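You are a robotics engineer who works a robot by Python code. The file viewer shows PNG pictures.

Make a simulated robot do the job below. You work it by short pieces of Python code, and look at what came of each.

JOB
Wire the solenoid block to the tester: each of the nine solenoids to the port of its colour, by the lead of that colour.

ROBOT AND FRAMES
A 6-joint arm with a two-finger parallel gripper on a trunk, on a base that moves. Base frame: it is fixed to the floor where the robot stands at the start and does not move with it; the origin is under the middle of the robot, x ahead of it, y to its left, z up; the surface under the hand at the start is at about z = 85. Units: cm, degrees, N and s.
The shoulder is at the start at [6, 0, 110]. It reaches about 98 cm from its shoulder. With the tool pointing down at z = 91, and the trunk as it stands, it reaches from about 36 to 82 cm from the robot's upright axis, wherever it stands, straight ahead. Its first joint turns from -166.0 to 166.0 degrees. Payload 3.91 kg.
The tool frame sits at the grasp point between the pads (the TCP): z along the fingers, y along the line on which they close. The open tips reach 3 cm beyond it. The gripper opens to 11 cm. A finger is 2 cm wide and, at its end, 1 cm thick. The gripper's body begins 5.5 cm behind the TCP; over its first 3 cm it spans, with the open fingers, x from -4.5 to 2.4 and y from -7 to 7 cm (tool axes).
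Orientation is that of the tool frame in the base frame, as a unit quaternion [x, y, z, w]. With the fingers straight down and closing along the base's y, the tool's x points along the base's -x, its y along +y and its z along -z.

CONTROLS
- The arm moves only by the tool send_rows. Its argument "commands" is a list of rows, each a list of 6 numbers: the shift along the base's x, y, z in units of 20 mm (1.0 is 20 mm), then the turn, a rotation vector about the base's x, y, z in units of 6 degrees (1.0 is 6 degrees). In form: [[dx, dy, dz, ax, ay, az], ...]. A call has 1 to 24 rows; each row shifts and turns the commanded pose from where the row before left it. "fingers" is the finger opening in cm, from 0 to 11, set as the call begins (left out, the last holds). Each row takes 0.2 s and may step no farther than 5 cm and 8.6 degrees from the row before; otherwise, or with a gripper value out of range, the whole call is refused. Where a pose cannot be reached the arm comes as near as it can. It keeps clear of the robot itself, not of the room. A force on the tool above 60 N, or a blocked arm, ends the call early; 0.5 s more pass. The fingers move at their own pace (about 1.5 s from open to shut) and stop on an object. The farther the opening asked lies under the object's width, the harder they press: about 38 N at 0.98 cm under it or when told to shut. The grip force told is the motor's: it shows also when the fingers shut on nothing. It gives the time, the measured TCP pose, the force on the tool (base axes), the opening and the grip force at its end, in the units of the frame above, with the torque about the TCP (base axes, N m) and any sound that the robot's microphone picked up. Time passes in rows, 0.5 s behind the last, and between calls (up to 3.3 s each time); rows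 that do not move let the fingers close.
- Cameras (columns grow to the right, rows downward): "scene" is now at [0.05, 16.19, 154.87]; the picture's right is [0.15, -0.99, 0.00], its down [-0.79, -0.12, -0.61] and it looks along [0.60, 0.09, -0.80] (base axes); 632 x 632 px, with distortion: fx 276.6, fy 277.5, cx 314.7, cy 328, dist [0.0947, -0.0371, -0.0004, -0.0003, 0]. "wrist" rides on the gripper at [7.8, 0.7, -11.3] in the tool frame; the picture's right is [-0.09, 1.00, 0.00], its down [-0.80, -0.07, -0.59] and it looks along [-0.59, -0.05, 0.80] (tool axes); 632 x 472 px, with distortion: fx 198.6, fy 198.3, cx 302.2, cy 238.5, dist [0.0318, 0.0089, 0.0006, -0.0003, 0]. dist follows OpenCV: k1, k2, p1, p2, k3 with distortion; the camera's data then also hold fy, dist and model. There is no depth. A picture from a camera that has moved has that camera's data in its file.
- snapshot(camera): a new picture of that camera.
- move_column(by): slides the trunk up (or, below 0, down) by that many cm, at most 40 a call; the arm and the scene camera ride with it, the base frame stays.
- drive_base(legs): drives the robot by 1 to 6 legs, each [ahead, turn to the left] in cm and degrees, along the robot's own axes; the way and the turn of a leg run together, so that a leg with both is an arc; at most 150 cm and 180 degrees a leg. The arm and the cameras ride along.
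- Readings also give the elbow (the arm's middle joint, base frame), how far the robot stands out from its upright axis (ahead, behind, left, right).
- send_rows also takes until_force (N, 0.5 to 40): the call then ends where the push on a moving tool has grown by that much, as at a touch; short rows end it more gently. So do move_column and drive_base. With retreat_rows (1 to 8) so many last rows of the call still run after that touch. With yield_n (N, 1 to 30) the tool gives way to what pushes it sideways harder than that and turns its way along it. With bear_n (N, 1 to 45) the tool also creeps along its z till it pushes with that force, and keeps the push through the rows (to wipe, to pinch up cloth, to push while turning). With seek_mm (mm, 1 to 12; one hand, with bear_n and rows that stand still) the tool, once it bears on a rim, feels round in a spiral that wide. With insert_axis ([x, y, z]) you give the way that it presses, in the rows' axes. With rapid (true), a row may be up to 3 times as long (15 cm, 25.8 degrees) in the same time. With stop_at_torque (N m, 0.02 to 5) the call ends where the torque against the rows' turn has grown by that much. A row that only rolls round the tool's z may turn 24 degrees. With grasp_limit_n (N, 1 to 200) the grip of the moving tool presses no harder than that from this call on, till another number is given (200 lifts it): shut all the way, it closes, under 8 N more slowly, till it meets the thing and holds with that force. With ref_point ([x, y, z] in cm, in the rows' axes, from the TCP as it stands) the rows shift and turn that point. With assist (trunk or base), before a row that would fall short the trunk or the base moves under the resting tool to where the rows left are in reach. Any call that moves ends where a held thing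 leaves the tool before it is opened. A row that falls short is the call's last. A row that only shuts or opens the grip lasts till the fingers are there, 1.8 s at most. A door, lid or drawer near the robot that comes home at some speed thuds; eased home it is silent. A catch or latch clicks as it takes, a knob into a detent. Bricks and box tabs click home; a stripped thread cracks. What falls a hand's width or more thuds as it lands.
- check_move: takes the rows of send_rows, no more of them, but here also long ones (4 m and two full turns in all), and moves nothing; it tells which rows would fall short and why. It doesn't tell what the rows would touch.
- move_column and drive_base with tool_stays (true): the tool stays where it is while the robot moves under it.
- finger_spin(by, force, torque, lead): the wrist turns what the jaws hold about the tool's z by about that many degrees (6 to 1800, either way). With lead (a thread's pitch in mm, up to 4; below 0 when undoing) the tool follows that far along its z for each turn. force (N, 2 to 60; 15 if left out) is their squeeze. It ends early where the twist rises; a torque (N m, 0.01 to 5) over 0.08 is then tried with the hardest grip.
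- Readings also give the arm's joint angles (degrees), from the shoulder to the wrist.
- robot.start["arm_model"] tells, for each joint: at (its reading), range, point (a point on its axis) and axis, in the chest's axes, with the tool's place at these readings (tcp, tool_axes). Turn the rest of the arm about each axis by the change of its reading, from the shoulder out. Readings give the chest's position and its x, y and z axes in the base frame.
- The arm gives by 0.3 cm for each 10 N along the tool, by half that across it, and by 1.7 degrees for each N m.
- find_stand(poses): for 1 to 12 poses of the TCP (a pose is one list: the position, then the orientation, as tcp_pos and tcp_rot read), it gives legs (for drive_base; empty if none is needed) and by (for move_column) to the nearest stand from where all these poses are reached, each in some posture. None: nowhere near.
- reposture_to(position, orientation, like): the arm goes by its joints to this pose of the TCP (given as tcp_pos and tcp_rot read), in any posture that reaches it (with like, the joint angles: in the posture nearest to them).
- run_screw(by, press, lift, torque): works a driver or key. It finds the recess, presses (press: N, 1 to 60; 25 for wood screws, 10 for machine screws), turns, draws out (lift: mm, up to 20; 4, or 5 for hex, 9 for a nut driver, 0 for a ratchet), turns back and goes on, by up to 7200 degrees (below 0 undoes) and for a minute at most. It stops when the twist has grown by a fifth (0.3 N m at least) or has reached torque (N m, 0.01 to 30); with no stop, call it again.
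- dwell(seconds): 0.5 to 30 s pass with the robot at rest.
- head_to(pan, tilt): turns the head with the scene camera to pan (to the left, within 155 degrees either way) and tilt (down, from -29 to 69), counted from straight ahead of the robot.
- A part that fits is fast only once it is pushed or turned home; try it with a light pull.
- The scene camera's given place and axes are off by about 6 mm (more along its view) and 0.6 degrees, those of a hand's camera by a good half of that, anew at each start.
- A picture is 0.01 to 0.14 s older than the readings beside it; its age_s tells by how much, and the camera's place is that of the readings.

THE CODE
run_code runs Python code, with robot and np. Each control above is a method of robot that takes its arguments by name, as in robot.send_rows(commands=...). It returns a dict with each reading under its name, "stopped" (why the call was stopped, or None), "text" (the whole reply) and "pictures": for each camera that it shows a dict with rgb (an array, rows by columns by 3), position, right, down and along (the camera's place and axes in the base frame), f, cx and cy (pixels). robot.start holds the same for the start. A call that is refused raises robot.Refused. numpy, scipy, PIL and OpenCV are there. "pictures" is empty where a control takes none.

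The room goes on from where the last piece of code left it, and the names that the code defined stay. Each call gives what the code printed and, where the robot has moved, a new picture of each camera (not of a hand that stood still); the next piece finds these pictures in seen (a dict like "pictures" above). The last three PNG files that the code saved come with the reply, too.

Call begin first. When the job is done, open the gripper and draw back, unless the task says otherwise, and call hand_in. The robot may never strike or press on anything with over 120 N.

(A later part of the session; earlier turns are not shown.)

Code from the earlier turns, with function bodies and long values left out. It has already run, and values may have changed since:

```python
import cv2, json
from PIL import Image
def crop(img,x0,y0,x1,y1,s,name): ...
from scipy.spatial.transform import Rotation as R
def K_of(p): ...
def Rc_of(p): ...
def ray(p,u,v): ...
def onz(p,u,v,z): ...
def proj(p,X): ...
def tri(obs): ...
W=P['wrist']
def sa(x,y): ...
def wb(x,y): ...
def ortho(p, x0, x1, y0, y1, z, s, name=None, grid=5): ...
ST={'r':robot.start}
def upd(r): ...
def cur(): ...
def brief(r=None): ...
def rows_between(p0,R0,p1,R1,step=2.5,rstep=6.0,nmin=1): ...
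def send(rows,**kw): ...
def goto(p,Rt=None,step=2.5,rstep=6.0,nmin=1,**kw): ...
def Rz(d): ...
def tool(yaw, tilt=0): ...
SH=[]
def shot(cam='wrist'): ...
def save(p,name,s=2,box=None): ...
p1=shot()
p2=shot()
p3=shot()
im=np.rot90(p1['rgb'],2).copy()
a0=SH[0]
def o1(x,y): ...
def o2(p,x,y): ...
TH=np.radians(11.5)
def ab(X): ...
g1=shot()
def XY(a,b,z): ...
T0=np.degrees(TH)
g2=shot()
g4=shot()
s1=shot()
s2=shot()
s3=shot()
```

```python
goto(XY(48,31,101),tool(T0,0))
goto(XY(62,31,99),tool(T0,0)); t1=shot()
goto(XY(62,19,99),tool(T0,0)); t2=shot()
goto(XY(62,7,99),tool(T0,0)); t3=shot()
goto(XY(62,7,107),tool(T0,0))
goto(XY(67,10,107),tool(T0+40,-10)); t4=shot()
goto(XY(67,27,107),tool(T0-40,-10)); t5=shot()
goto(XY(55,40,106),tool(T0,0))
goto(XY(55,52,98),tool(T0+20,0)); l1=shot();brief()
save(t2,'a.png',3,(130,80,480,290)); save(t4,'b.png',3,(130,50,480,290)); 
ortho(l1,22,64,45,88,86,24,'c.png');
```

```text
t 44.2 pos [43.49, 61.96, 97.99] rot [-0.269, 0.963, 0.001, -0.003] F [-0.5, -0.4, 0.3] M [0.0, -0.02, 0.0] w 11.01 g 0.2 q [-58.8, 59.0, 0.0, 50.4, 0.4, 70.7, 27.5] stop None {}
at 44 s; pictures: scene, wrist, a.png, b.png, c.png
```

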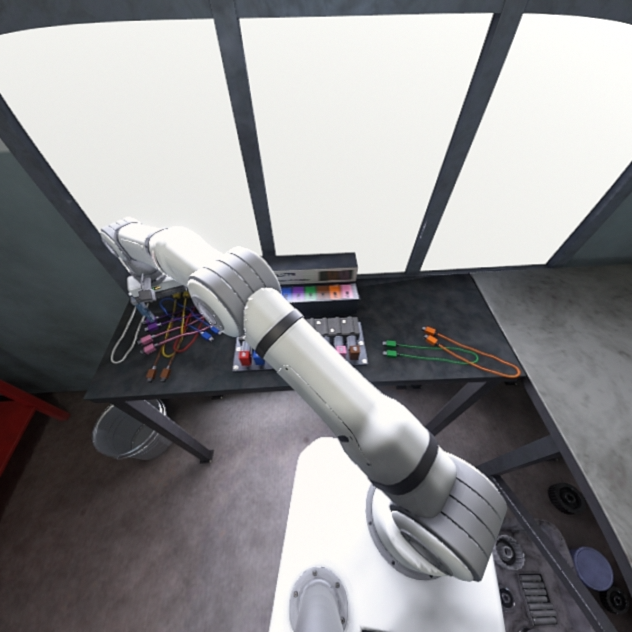

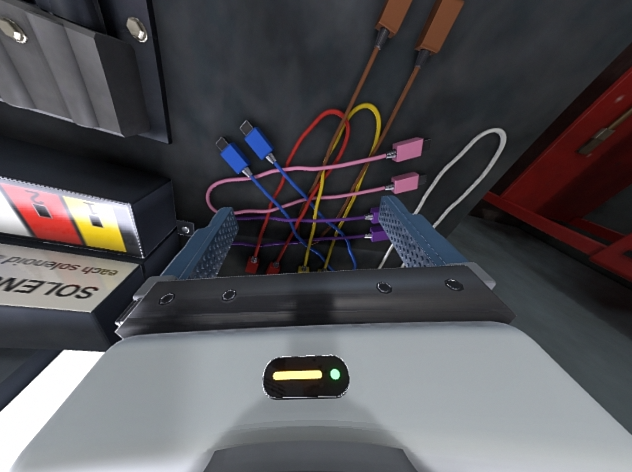

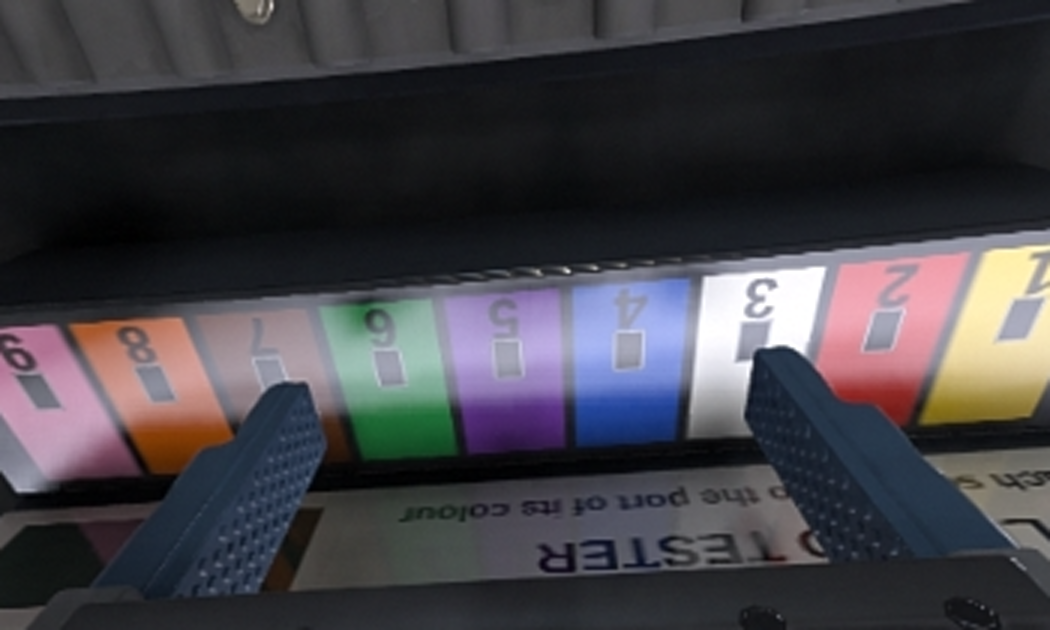

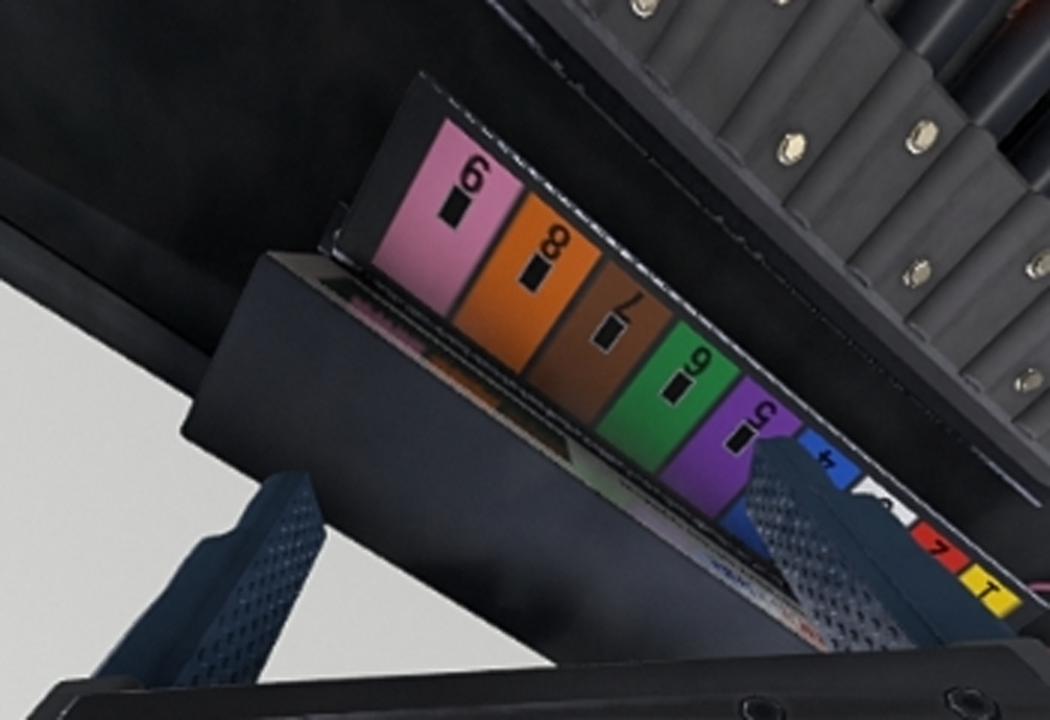

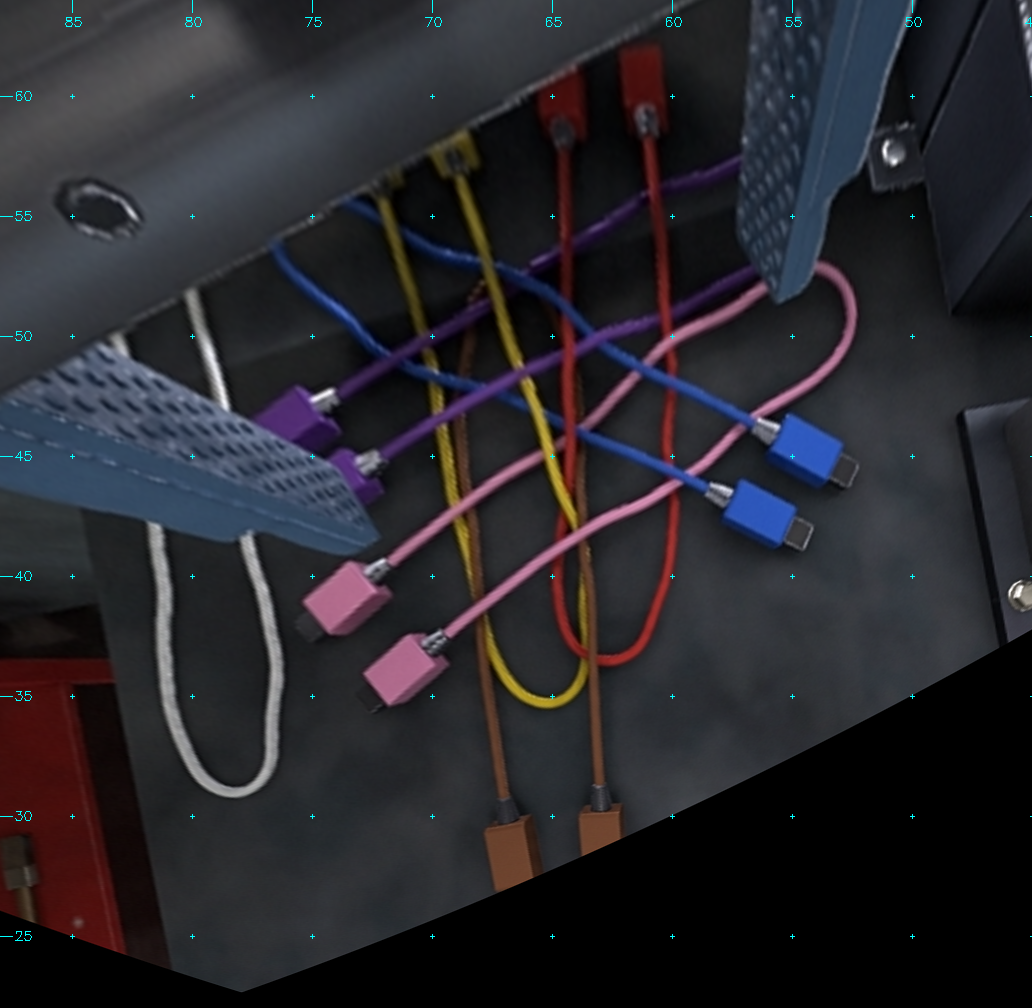

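```python
goto(XY(58,53,92),tool(T0+20,10)); l2=shot()
goto(XY(62,53,92),tool(T0+20,15)); l3=shot();brief()
goto(XY(54,53,92),tool(T0+10,25)); l4=shot();brief()
save(l2,'a.png',4,(190,0,490,230)); save(l3,'b.png',4,(190,0,490,230)); save(l4,'c.png',4,(190,0,490,230))
```

```text
t 46.1 pos [50.11, 64.34, 92.02] rot [-0.267, 0.954, 0.038, 0.13] F [0.5, -0.3, 0.0] M [0.0, 0.04, 0.0] w 11.01 g 0.0 q [-57.3, 64.5, 0.0, 50.2, -8.4, 51.5, 30.4] stop None {}
t 47.3 pos [42.3, 62.66, 92.12] rot [-0.184, 0.959, 0.04, 0.211] F [-0.6, -0.4, -0.4] M [-0.04, 0.01, 0.01] w 11.01 g 0.0 q [-64.5, 53.7, 0.0, 74.6, -28.6, 36.5, 63.7] stop None {}
at 47 s; pictures: scene, wrist, a.png, b.png, c.png
```

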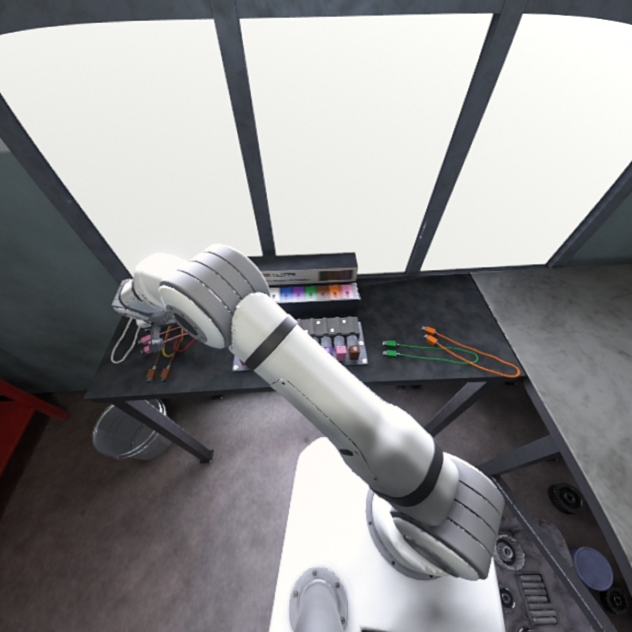

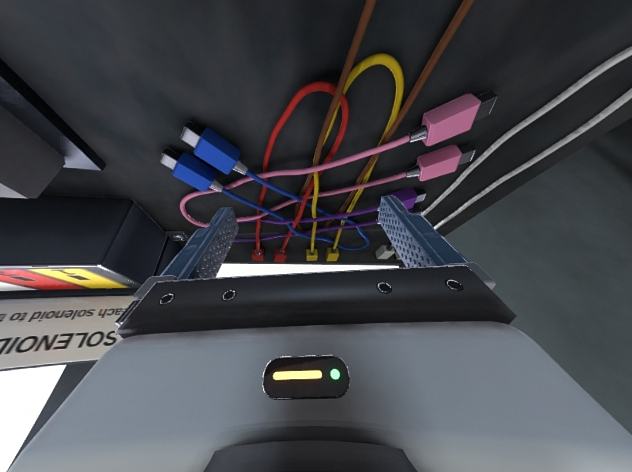

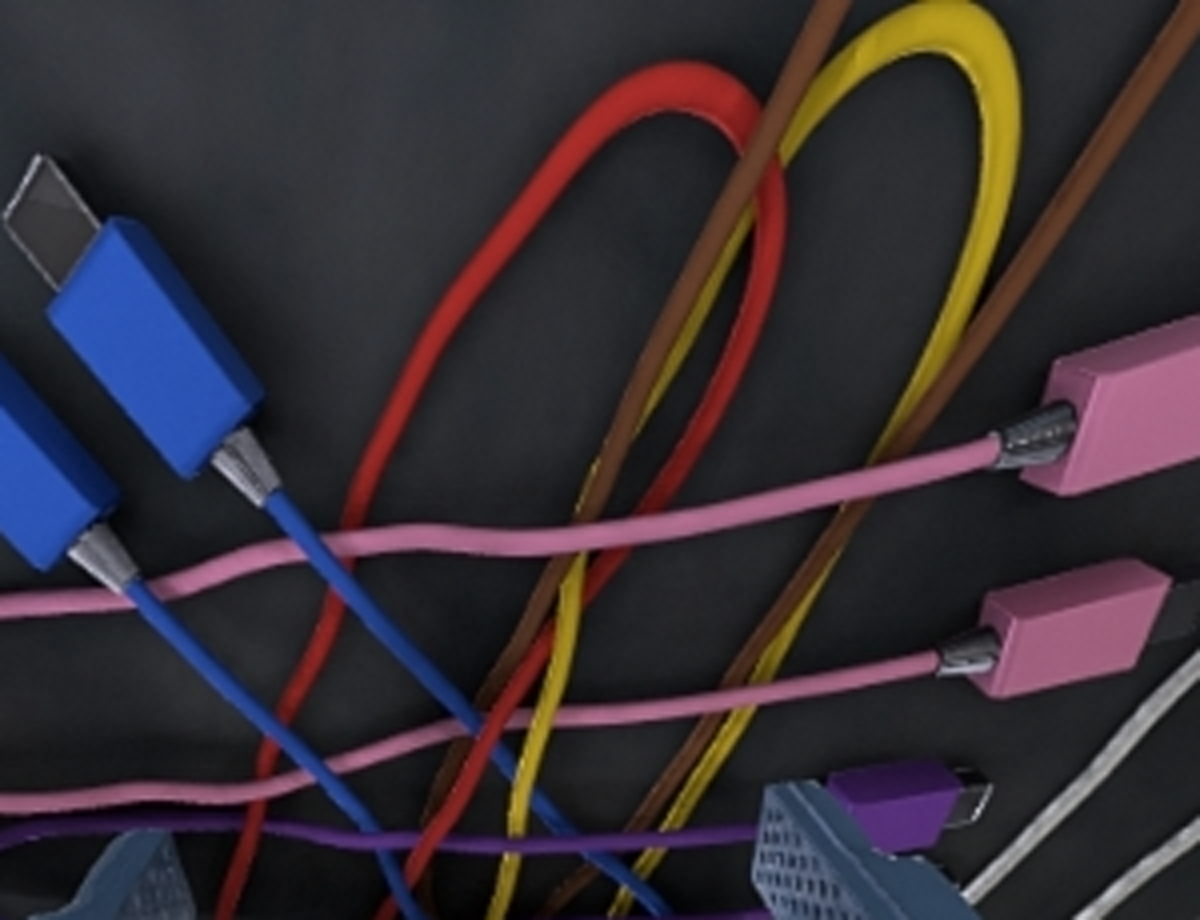

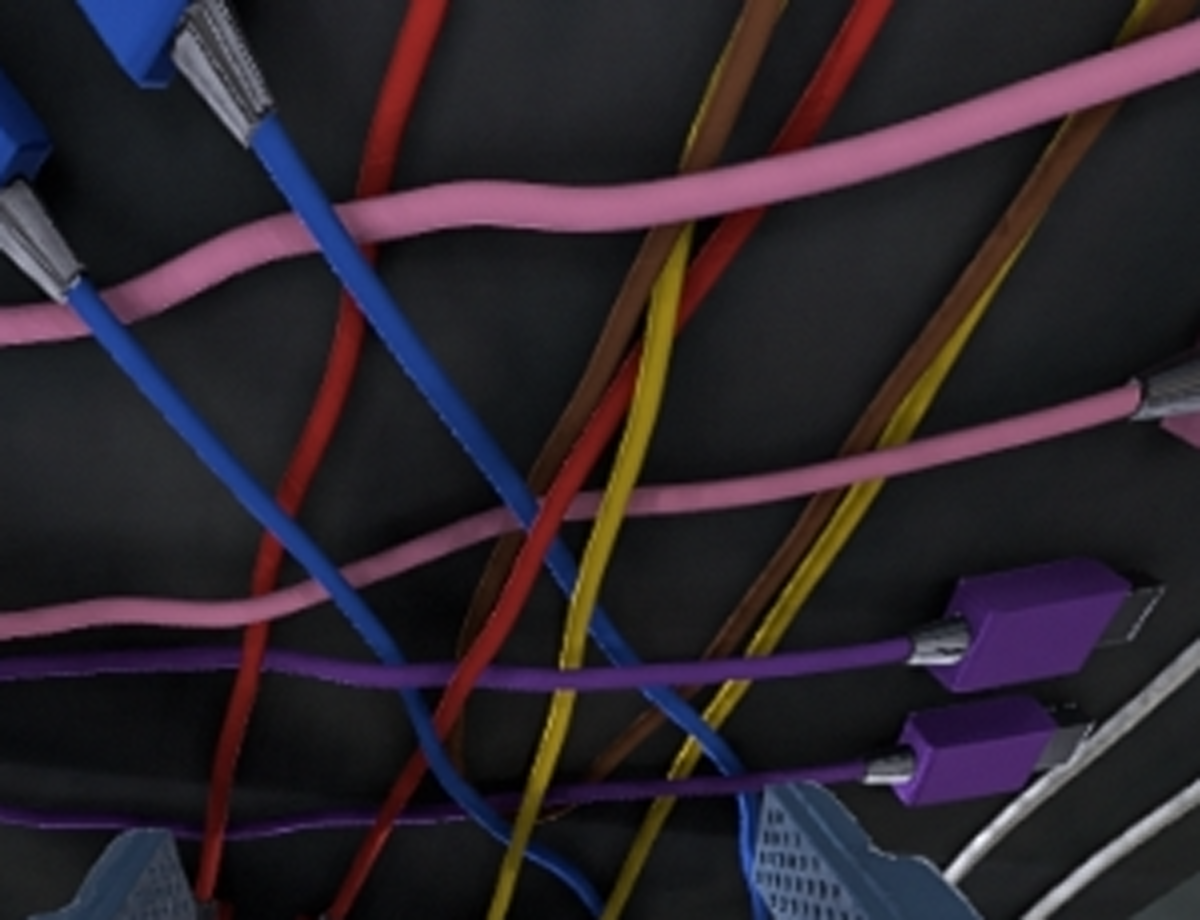

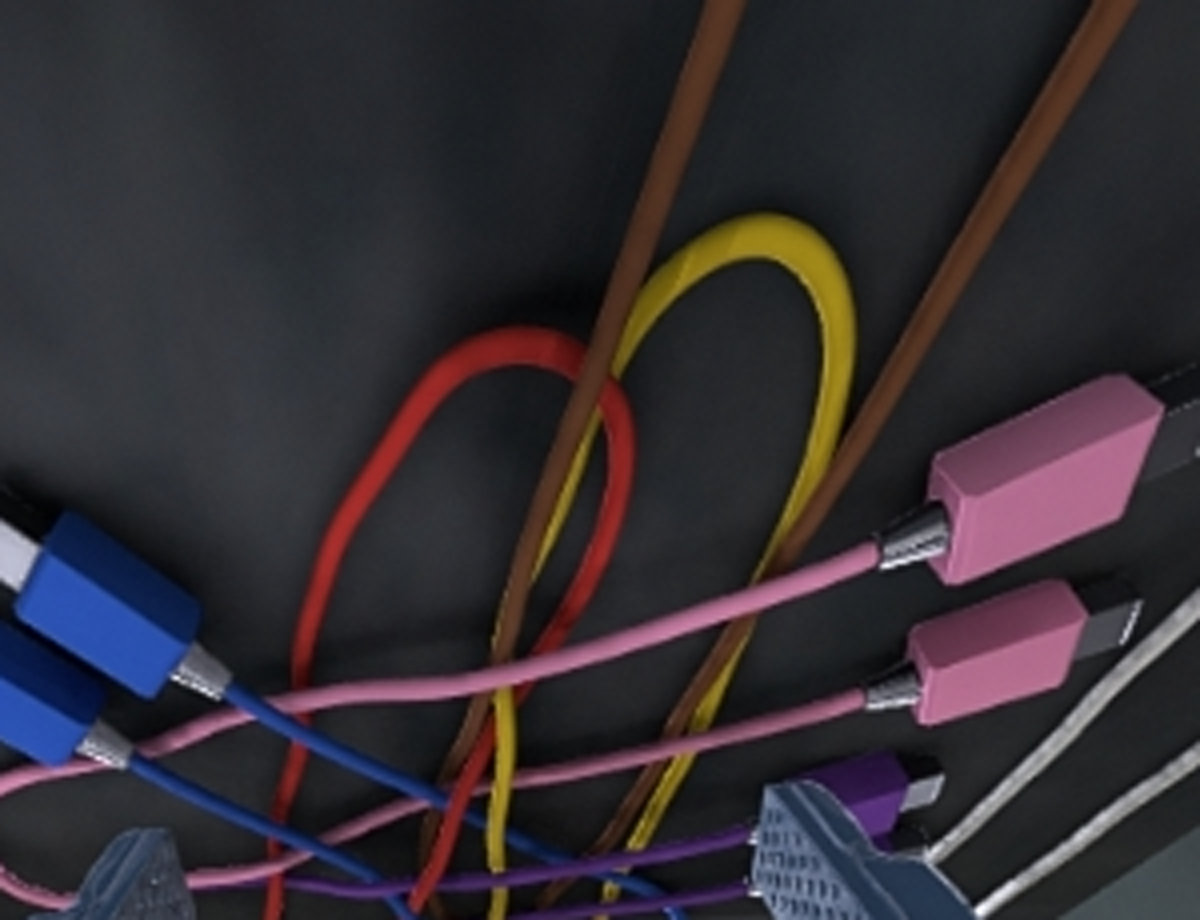

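```python
def plane_view(p,O,ex,ey,w,h,s):
    # image centre at O; right=ex, up=ey; w,h in cm
    xs=(np.arange(int(w*s))+.5)/s-w/2; ys=h/2-(np.arange(int(h*s))+.5)/s
    XX,YY=np.meshgrid(xs,ys)
    X=np.array(O)[None]+XX.reshape(-1,1)*np.array(ex)[None]+YY.reshape(-1,1)*np.array(ey)[None]
    uv=proj(p,X).reshape(XX.shape+(2,)).astype(np.float32)
    return cv2.remap(p['rgb'],uv[...,0],uv[...,1],cv2.INTER_CUBIC)
EA=XY(1,0,0);EB=XY(0,1,0);EZ=np.array([0,0,1.])
BL=['brown','pink','purple','orange','white','green','yellow','blue','red']
TE=['pink','orange','brown','green','purple','blue','white','red','yellow']
def lab(im,t):
    cv2.putText(im,str(t),(2,14),0,0.5,(0,255,255),1); return im
rows=[lab(plane_view(p,XY(43.1,18.8,91.03),-EB,EA,36,3,30),p['i']) for p in [a0,p1,p2,p3,s1,s2,s3,t1,t2,t3,t4,t5]]
Image.fromarray(np.vstack(rows)).save('a.png')
rows=[lab(plane_view(p,XY(62.2,18.8,92.75),-EB,EA,36,3,30),p['i']) for p in [a0,p1,p2,p3,t1,t2,t3,t4,t5,l1]]
Image.fromarray(np.vstack(rows)).save('b.png')
```

```text
at 47 s; pictures: a.png, b.png
```

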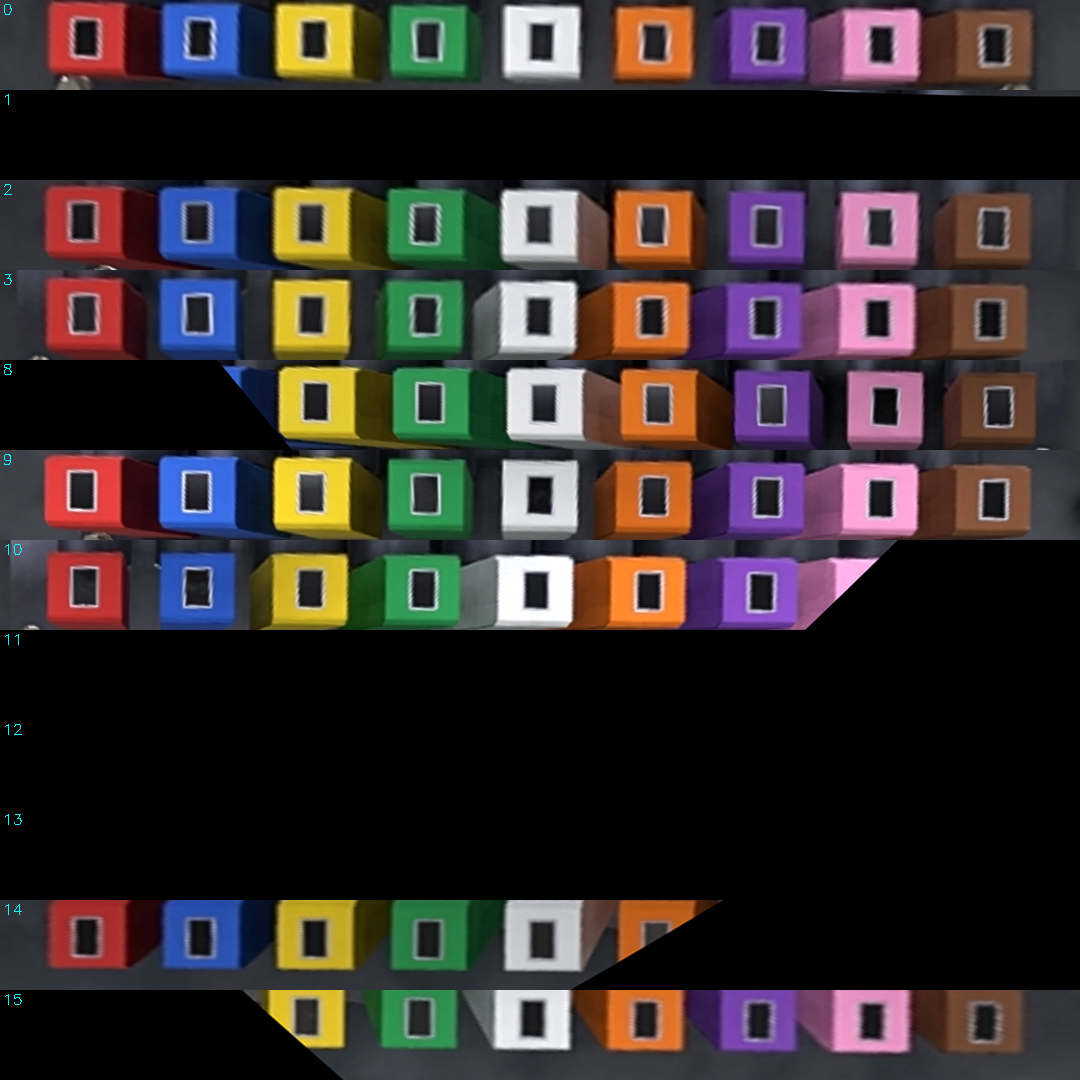

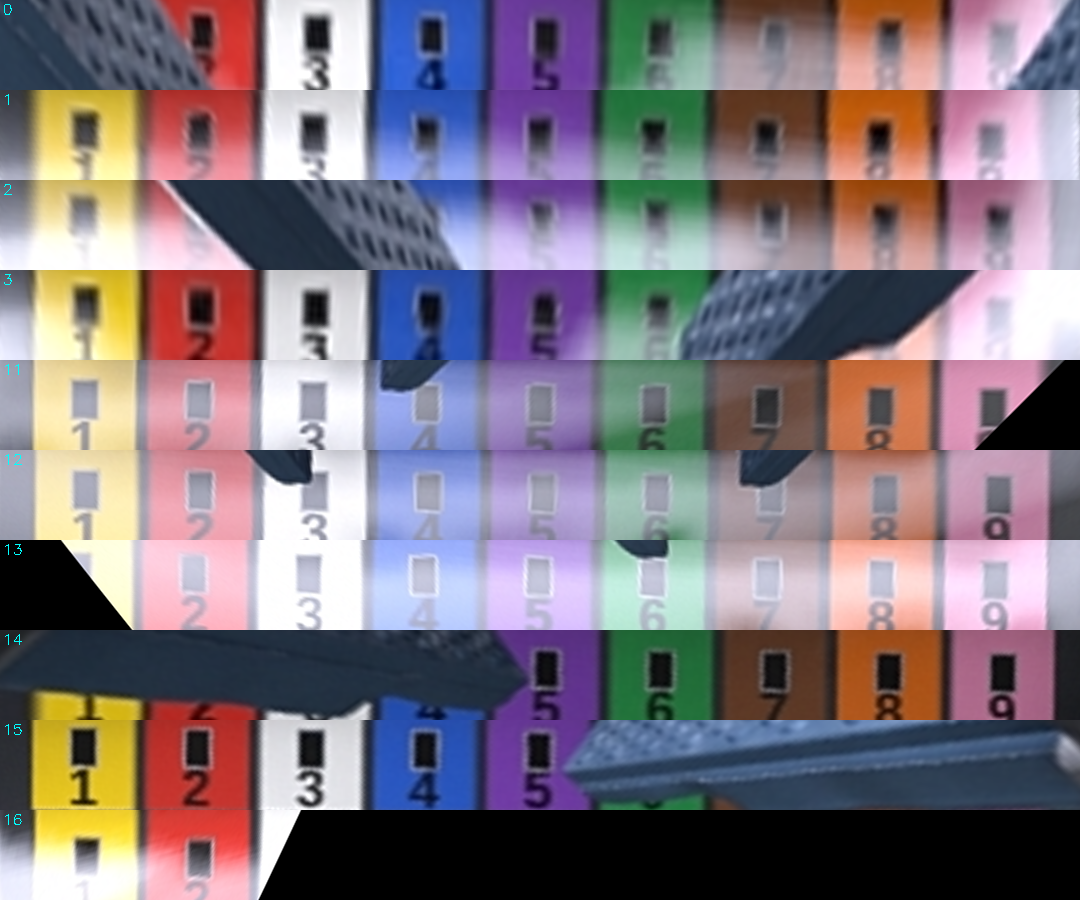

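```python
def ob(p,box,s,x,y): return (p,box[0]+(x+.5)/s-.5,box[1]+(y+.5)/s-.5)
for n,o in [('panelTR',[o1(881,235),ob(t4,(130,50),3,268,253)]),('shelfFR',[o1(932,411),ob(t4,(130,50),3,422,72)]),('shelfBR',[o1(870,332),ob(t4,(130,50),3,322,247)])]:
    X,e=tri(o); print(n,ab(X),np.round(e,2))
goto(XY(50,45,110),tool(T0,0))
goto([38,22,128],tool(100,0),fingers=2.0)
r=upd(robot.head_to(pan=10,tilt=30)); c1=shot('scene')
save(t5,'a.png',3,(150,50,500,290))
O=cur()[0]; Rt=cur()[1].as_matrix()
im=plane_view(c1,O-Rt[:,2]*9,Rt[:,0],-Rt[:,2],30,30,25)
for x in range(-14,15,2):
    for z in range(-22,6,2):
        cv2.drawMarker(im,(int((x+15)*25),int((15+9+z)*25)),(0,255,255) if (x or z) else (255,0,0),cv2.MARKER_CROSS,5,1)
Image.fromarray(im).save('b.png'); brief()
```

```text
panelTR [66.61  0.28 98.8 ] [0.14 0.14]
shelfFR [59.6   0.41 92.43] [0.14 0.14]
shelfBR [66.63 -0.15 91.91] [0.26 0.26]
t 54.8 pos [37.81, 21.85, 127.93] rot [0.766, -0.642, 0.002, 0.0] F [-0.7, -0.5, -0.3] M [-0.04, 0.04, -0.02] w 2.0 g 0.1 q [-34.7, -3.3, 0.0, 101.8, -0.2, 81.5, -65.3] stop None {}
at 55 s; pictures: scene, wrist, a.png, b.png
```

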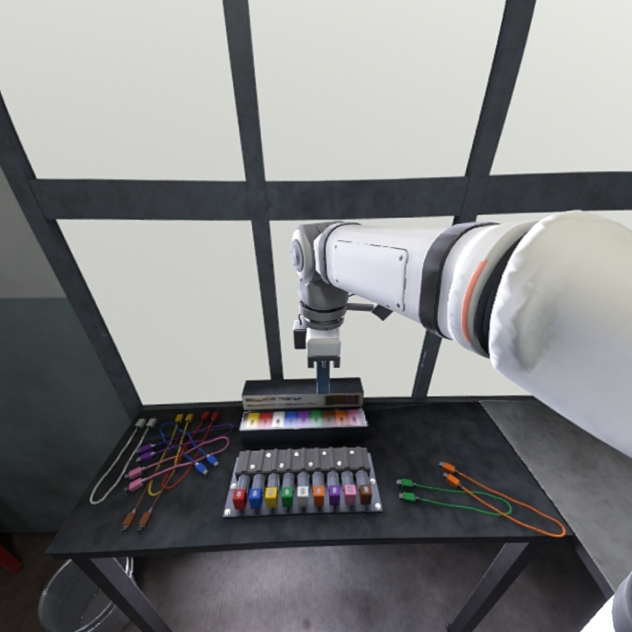

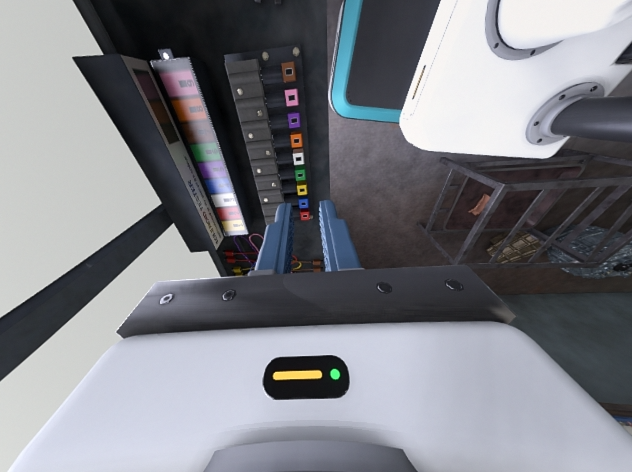

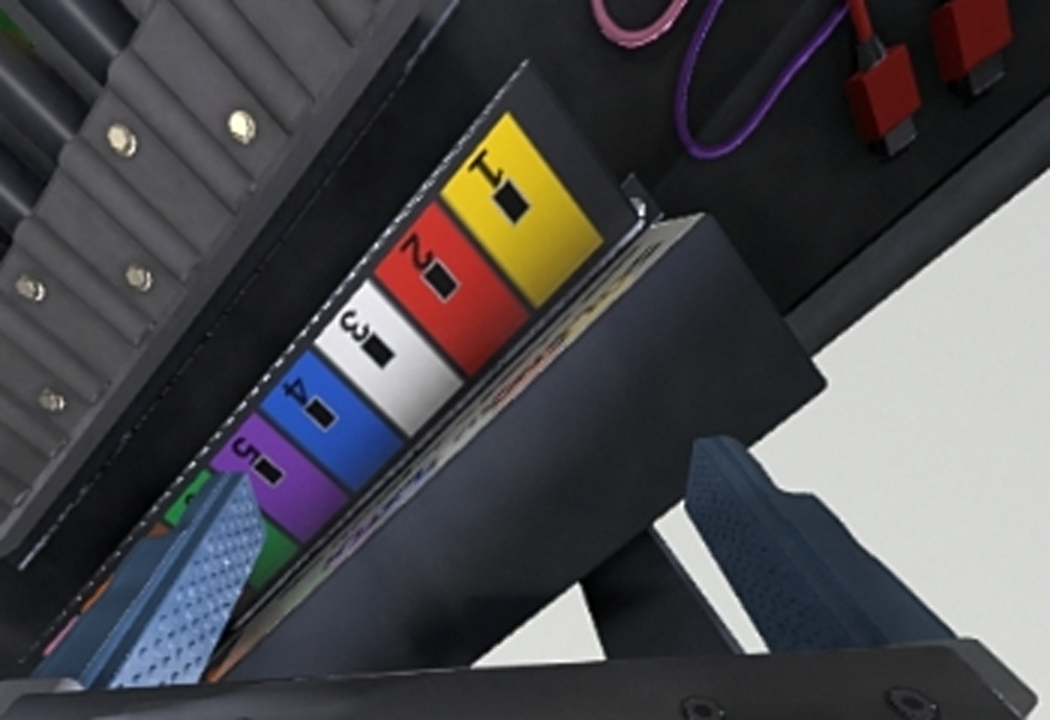

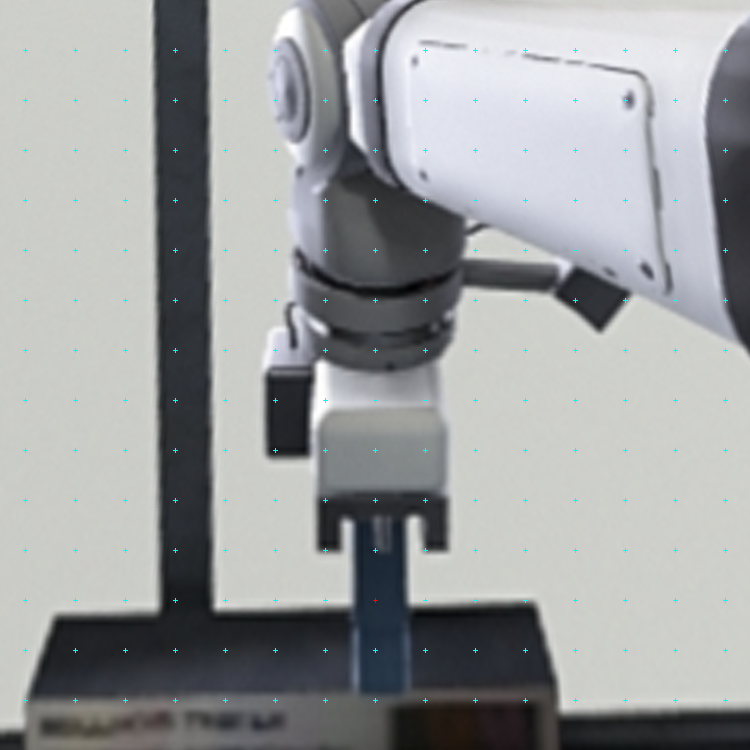

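```python
goto([36,10,125],tool(10,0))
ims=[]
for pan in (60,140,-150):
    upd(robot.head_to(pan=pan,tilt=62)); c=shot('scene'); ims.append(c)
Image.fromarray(np.hstack([c['rgb'] for c in ims[:2]])).save('a.png')
ortho(ims[0],-70,80,-50,130,3,5,'b.png',grid=10)
upd(robot.head_to(pan=10,tilt=50));
```

```text
at 69 s; pictures: scene, wrist, a.png, b.png
```

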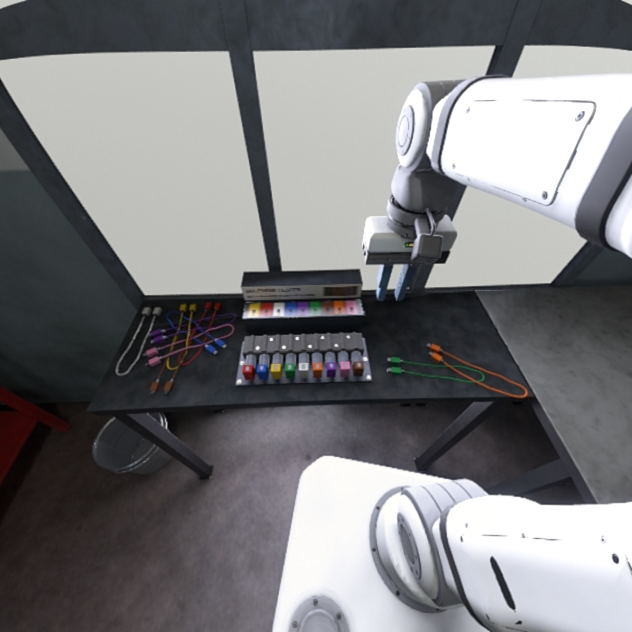

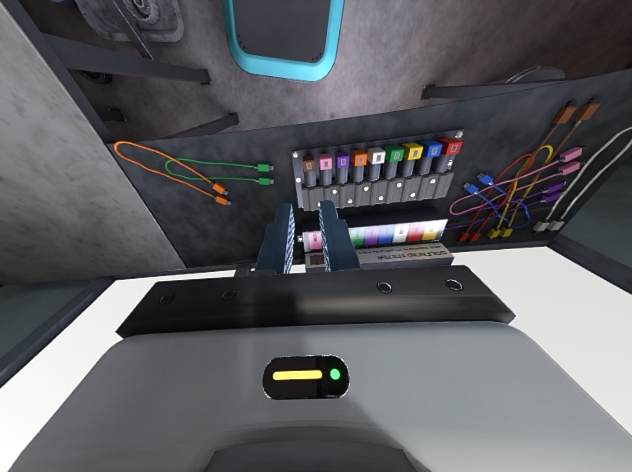

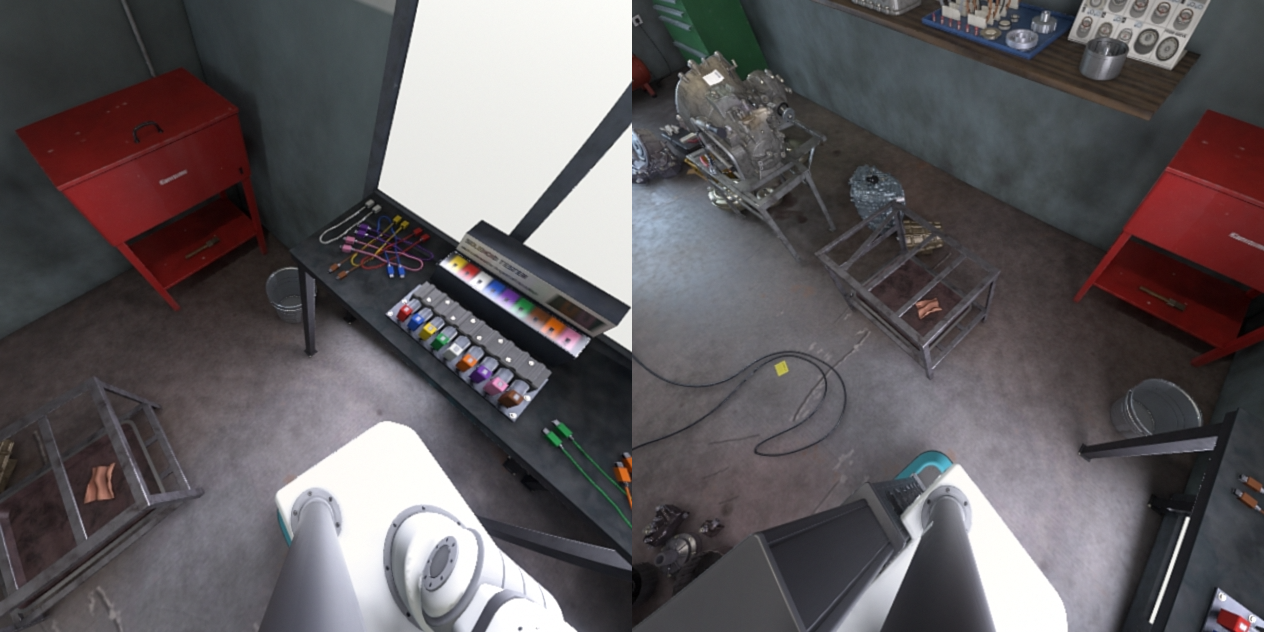

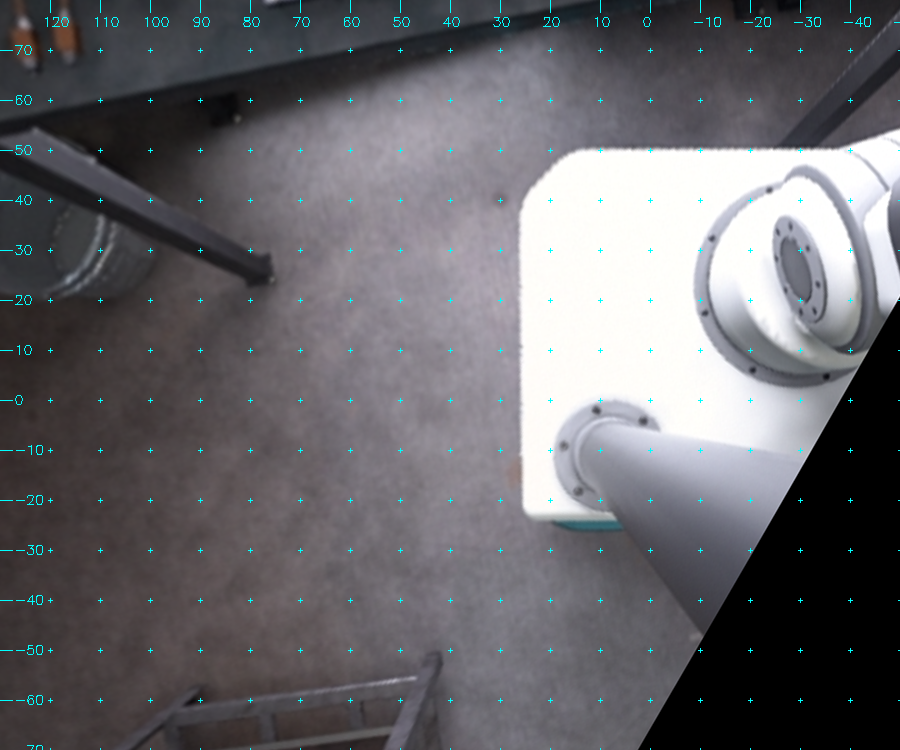

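```python
AM=robot.start['arm_model']; JI=[0,1,3,4,5,6]
Q0=np.array(AM['at'])[JI]; AX=np.array(AM['axis'])[JI]; AX/=np.linalg.norm(AX,axis=1)[:,None]; PT=np.array(AM['point'])[JI]; RG=np.array(AM['range'])[JI]
TCP0=np.array(AM['tcp']); RT0=R.from_matrix(np.array(AM['tool_axes']).T)
def fk_chest(q):
    Rr=R.identity(); t=np.zeros(3); pts=[]
    for i in range(6):
        pts.append(Rr.apply(PT[i])+t)
        Ri=R.from_rotvec(AX[i]*np.radians(q[i]-Q0[i])); ti=PT[i]-Ri.apply(PT[i])
        t=Rr.apply(ti)+t; Rr=Rr*Ri
    return Rr.apply(TCP0)+t,Rr*RT0,pts
_p,_R,_pts=fk_chest(np.zeros(6)); print(_p,_R.as_matrix(),np.array(_pts))
SHO=np.array([6,0,0.02]); EL0=_pts[2]; WR0=_pts[4]
L1=np.hypot(EL0[0]-6,EL0[2]-.02); L2=np.hypot(WR0[0]-EL0[0],WR0[2]-EL0[2])
A1=np.degrees(np.arctan2(EL0[0]-6,EL0[2]-.02)); A2=np.degrees(np.arctan2(WR0[0]-EL0[0],WR0[2]-EL0[2])); RZ0=_R
def wrap(a): return (np.array(a)+180)%360-180
def ik(p,Rt,base):
    # base=(x,y,heading,chest z); returns both wrist branches
    Rb=Rz(base[2]); pc=Rb.inv().apply(np.array(p)-[base[0],base[1],base[3]]); Rc=Rb.inv()*Rt
    w=pc-20.5*Rc.as_matrix()[:,2]-SHO
    az=np.degrees(np.arctan2(w[1],w[0])); r=np.hypot(w[0],w[1]); D=np.linalg.norm(w)
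    c=(D*D-L1*L1-L2*L2)/(2*L1*L2)
    if abs(c)>1: return []
    e=np.arccos(c); t1=np.degrees(np.arctan2(r,w[2])-np.arctan2(L2*np.sin(e),L1+L2*np.cos(e)))
    q2=t1-A1; q3=np.degrees(e)-(A2-A1)
    R3=Rz(az)*R.from_euler('y',q2+q3,degrees=True)
    M=(R3.inv()*Rc*RZ0.inv()).as_matrix()
    b=np.degrees(np.arccos(np.clip(M[2,2],-1,1))); a=np.degrees(np.arctan2(M[1,2],M[0,2])); g=np.degrees(np.arctan2(M[2,1],-M[2,0]))
    return [np.array([-az,q2,q3,*wrap([a,b,g])]),np.array([-az,q2,q3,*wrap([a+180,-b,g+180])])]
def margin(q): return float(np.min(np.minimum(q-RG[:,0],RG[:,1]-q)))
def basenow():
    r=ST['r']; c=r['chest position']; ax=np.array(r['chest axes'])
    return (c[0],c[1],np.degrees(np.arctan2(ax[0][1],ax[0][0])),c[2])
print(ik(*cur(),basenow()),ST['r']['joint angles'])
print(ik(l4['tcp'],l4['R'],basenow()))
def pickpose(a,b,nd,th=62):  # nd: nose direction in the table frame
    Rt=tool(T0+nd+180,-th); return XY(a,b,86.6)-3*Rt.as_matrix()[:,2],Rt
def inspose(a,b,z,side,ph=28):
    Rt=tool(T0-90*side,ph); return XY(a,b,z+1)-3*Rt.as_matrix()[:,2],Rt
PL={'white':(69,68,0),'yellow':(70,57,0),'red':(70,50,-12),'blue':(53,43,-130),'pink':(51,63,120),'purple':(59,63,105),'brown':(41,56,172),'green':(44,-7,90),'orange':(52,-20,65)}
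for (a0_,b0_,zc) in [(0,22,118),(0,22,110),(0,30,118)]:
    B=(*XY(a0_,b0_,0)[:2],T0,zc); print(B)
    for k,v in PL.items():
        s=ik(*pickpose(*v),B); print(' ',k,[(np.round(q).astype(int).tolist(),round(margin(q))) for q in s if margin(q)>-10])
    for v in [(43,3.6,91,1),(43,34,91,1),(62,3.6,93,1),(62,34,93,1),(43,3.6,91,-1),(43,34,91,-1),(62,3.6,93,-1),(62,34,93,-1)]:
        s=ik(*inspose(*v),B); print(' ',v,[(np.round(q).astype(int).tolist(),round(margin(q))) for q in s if margin(q)>-10])
```

```text
[ 5.99 -0.   97.53] [[ 1.  0. -0.]
 [-0.  1. -0.]
 [ 0.  0.  1.]] [[  6.     0.   -15.98]
 [  6.    -0.     0.02]
 [  9.77  -0.    40.02]
 [  5.99   0.    51.86]
 [  5.99  -0.    77.03]
 [  5.99  -0.    84.03]]
[array([-18.2 , -13.02, 115.6 ,   0.26,  77.01,   8.28]), array([ -18.2 ,  -13.02,  115.6 , -179.74,  -77.01, -171.72])] [-18.1, -13.1, 0.0, 115.6, 0.4, 77.0, 8.0]
[array([-64.57,  53.65,  74.45, -28.57,  36.71,  63.68]), array([ -64.57,   53.65,   74.45,  151.43,  -36.71, -116.32])]
(np.float64(-4.386094557178338), np.float64(21.55834350165825), np.float64(11.5), 118)
  white [([-47, 72, 75, -111, 44, -35], 46), ([-47, 72, 75, 69, -44, 145], 27)]
  yellow [([-39, 67, 91, -130, 46, -19], 34), ([-39, 67, 91, 50, -46, 161], 11)]
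  red [([-36, 66, 94, -120, 50, -20], 44), ([-36, 66, 94, 60, -50, 160], 12)]
  blue [([-31, 83, 47, -17, 109, -15], 6), ([-31, 83, 47, 163, -109, 165], 1)]
  pink [([-23, 70, 81, 70, 69, 31], 46), ([-23, 70, 81, -110, -69, -149], 23)]
  purple [([-20, 72, 76, 78, 64, 36], 46), ([-20, 72, 76, -102, -64, -144], 28)]
  brown [([-29, 73, 72, 32, 91, 20], 24), ([-29, 73, 72, -148, -91, -160], 12)]
  green [([53, 72, 75, 32, 89, 19], 26), ([53, 72, 75, -148, -89, -161], 11)]
  orange [([59, 85, 44, 48, 95, 41], 20), ([59, 85, 44, -132, -95, -139], 20)]
  (43, 3.6, 91, 1) [([11, 36, 132, -79, 28, 155], 15), ([11, 36, 132, 101, -28, -25], 15)]
  (43, 34, 91, 1) [([-32, 39, 122, -38, 41, 156], 16), ([-32, 39, 122, 142, -41, -24], 22)]
  (62, 3.6, 93, 1) [([7, 47, 97, -45, 41, 118], 50), ([7, 47, 97, 135, -41, -62], 29)]
  (62, 34, 93, 1) [([-22, 51, 88, -31, 57, 134], 38), ([-22, 51, 88, 149, -57, -46], 15)]
  (43, 3.6, 91, -1) [([39, 42, 115, 31, 46, -155], 17), ([39, 42, 115, -149, -46, 25], 15)]
  (43, 34, 91, -1) [([-1, 36, 134, 72, 30, -158], 13), ([-1, 36, 134, -108, -30, 22], 13)]
  (62, 3.6, 93, -1) [([28, 54, 81, 28, 62, -135], 37), ([28, 54, 81, -152, -62, 45], 12)]
  (62, 34, 93, -1) [([-1, 46, 98, 43, 43, -123], 49), ([-1, 46, 98, -137, -43, 57], 27)]
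(np.float64(-4.386094557178338), np.float64(21.55834350165825), np.float64(11.5), 110)
  white [([-47, 63, 81, -107, 43, -40], 55), ([-47, 63, 81, 73, -43, 140], 32)]
  yellow [([-39, 57, 96, -126, 43, -25], 38), ([-39, 57, 96, 54, -43, 155], 17)]
  red [([-36, 56, 99, -116, 48, -26], 48), ([-36, 56, 99, 64, -48, 154], 18)]
  blue [([-31, 74, 55, -18, 111, -15], 4), ([-31, 74, 55, 162, -111, 165], 2)]
  pink [([-23, 60, 87, 68, 71, 35], 44), ([-23, 60, 87, -112, -71, -145], 27)]
  purple [([-20, 62, 82, 76, 65, 40], 50), ([-20, 62, 82, -104, -65, -140], 32)]
  brown [([-29, 64, 77, 32, 94, 22], 21), ([-29, 64, 77, -148, -94, -158], 14)]
  green [([53, 63, 80, 32, 93, 21], 22), ([53, 63, 80, -148, -93, -159], 13)]
  orange [([59, 75, 53, 48, 96, 42], 19), ([59, 75, 53, -132, -96, -138], 19)]
  (43, 3.6, 91, 1) [([11, 24, 133, -60, 32, 133], 14), ([11, 24, 133, 120, -32, -47], 14)]
  (43, 34, 91, 1) [([-32, 29, 123, -32, 49, 147], 24), ([-32, 29, 123, 148, -49, -33], 16)]
  (62, 3.6, 93, 1) [([7, 39, 97, -39, 47, 111], 50), ([7, 39, 97, 141, -47, -69], 23)]
  (62, 34, 93, 1) [([-22, 44, 88, -29, 63, 129], 43), ([-22, 44, 88, 151, -63, -51], 13)]
  (43, 3.6, 91, -1) [([39, 32, 116, 27, 54, -149], 23), ([39, 32, 116, -153, -54, 31], 11)]
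  (43, 34, 91, -1) [([-1, 23, 134, 55, 35, -137], 13), ([-1, 23, 134, -125, -35, 43], 13)]
  (62, 3.6, 93, -1) [([28, 47, 81, 27, 68, -131], 41), ([28, 47, 81, -153, -68, 49], 11)]
  (62, 34, 93, -1) [([-1, 38, 98, 38, 50, -116], 49), ([-1, 38, 98, -142, -50, 64], 22)]
(np.float64(-5.981038032515916), np.float64(29.397741138624887), np.float64(11.5), 118)
  white [([-42, 67, 89, -125, 46, -22], 39), ([-42, 67, 89, 55, -46, 158], 14)]
  yellow [([-32, 64, 101, -142, 49, -11], 22), ([-32, 64, 101, 38, -49, 169], 3)]
  red [([-29, 63, 103, -133, 52, -12], 31), ([-29, 63, 103, 47, -52, 168], 4)]
  blue [([-26, 77, 62, -22, 100, -16], 15), ([-26, 77, 62, 158, -100, 164], 6)]
  pink [([-15, 68, 87, 65, 71, 25], 44), ([-15, 68, 87, -115, -71, -155], 17)]
  purple [([-13, 70, 82, 74, 67, 31], 48), ([-13, 70, 82, -106, -67, -149], 23)]
  brown [([-23, 70, 81, 27, 88, 14], 27), ([-23, 70, 81, -153, -88, -166], 6)]
  green [([57, 81, 54, 30, 101, 24], 14), ([57, 81, 54, -150, -101, -156], 14)]
  orange []
  (43, 3.6, 91, 1) [([23, 37, 128, -84, 26, 148], 19), ([23, 37, 128, 96, -26, -32], 19)]
  (43, 34, 91, 1) [([-22, 37, 129, -48, 36, 157], 15), ([-22, 37, 129, 132, -36, -23], 18)]
  (62, 3.6, 93, 1) [([15, 48, 94, -46, 39, 111], 53), ([15, 48, 94, 134, -39, -69], 30)]
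  (62, 34, 93, 1) [([-15, 48, 94, -36, 51, 131], 41), ([-15, 48, 94, 144, -51, -49], 20)]
  (43, 3.6, 91, -1) [([45, 46, 105, 25, 53, -154], 18), ([45, 46, 105, -155, -53, 26], 9)]
  (43, 34, 91, -1) [([11, 36, 132, 60, 32, -158], 14), ([11, 36, 132, -120, -32, 22], 15)]
  (62, 3.6, 93, -1) [([34, 59, 70, 25, 69, -136], 36), ([34, 59, 70, -155, -69, 44], 9)]
  (62, 34, 93, -1) [([7, 47, 97, 40, 47, -128], 44), ([7, 47, 97, -140, -47, 52], 24)]
at 69 s; pictures: none, as the robot has not moved
```

```python
r=upd(robot.drive_base(legs=[[0,101.5],[22,0],[0,-90]])); print(r['text'])
upd(robot.head_to(pan=0,tilt=48)); print(basenow())
```

```text
time: 79.7
tcp_pos: [27.57, 40.42, 124.93]
tcp_rot: [-0.213, 0.977, 0.002, 0.0]
wrist_force: [0.5, 0.2, 0.0]
moment: [-0.01, -0.04, 0.01]
width: 2.0
grasp_force: 0.1
joint angles: [-18.2, -12.8, 0.0, 115.4, 0.2, 77.3, 8.2]
elbow: [-3.43, 20.22, 150.12]
trunk travel left (down, up): [-52.5, 8.5]
robot x, y, heading: [-4.99, 21.37, 14.4]
stands out: [41.1, 26.0, 26.3, 26.3]
chest position: [-5.0, 21.7, 109.95]
chest axes: [[0.9677, 0.2522, -0.0002], [-0.2522, 0.9677, -0.0003], [0.0001, 0.0003, 1.0]]
head pan, tilt: [9.9, 49.9]
(-5.0, 21.67, np.float64(14.601831399053864), 109.95)
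at 81 s; pictures: scene, wrist
```

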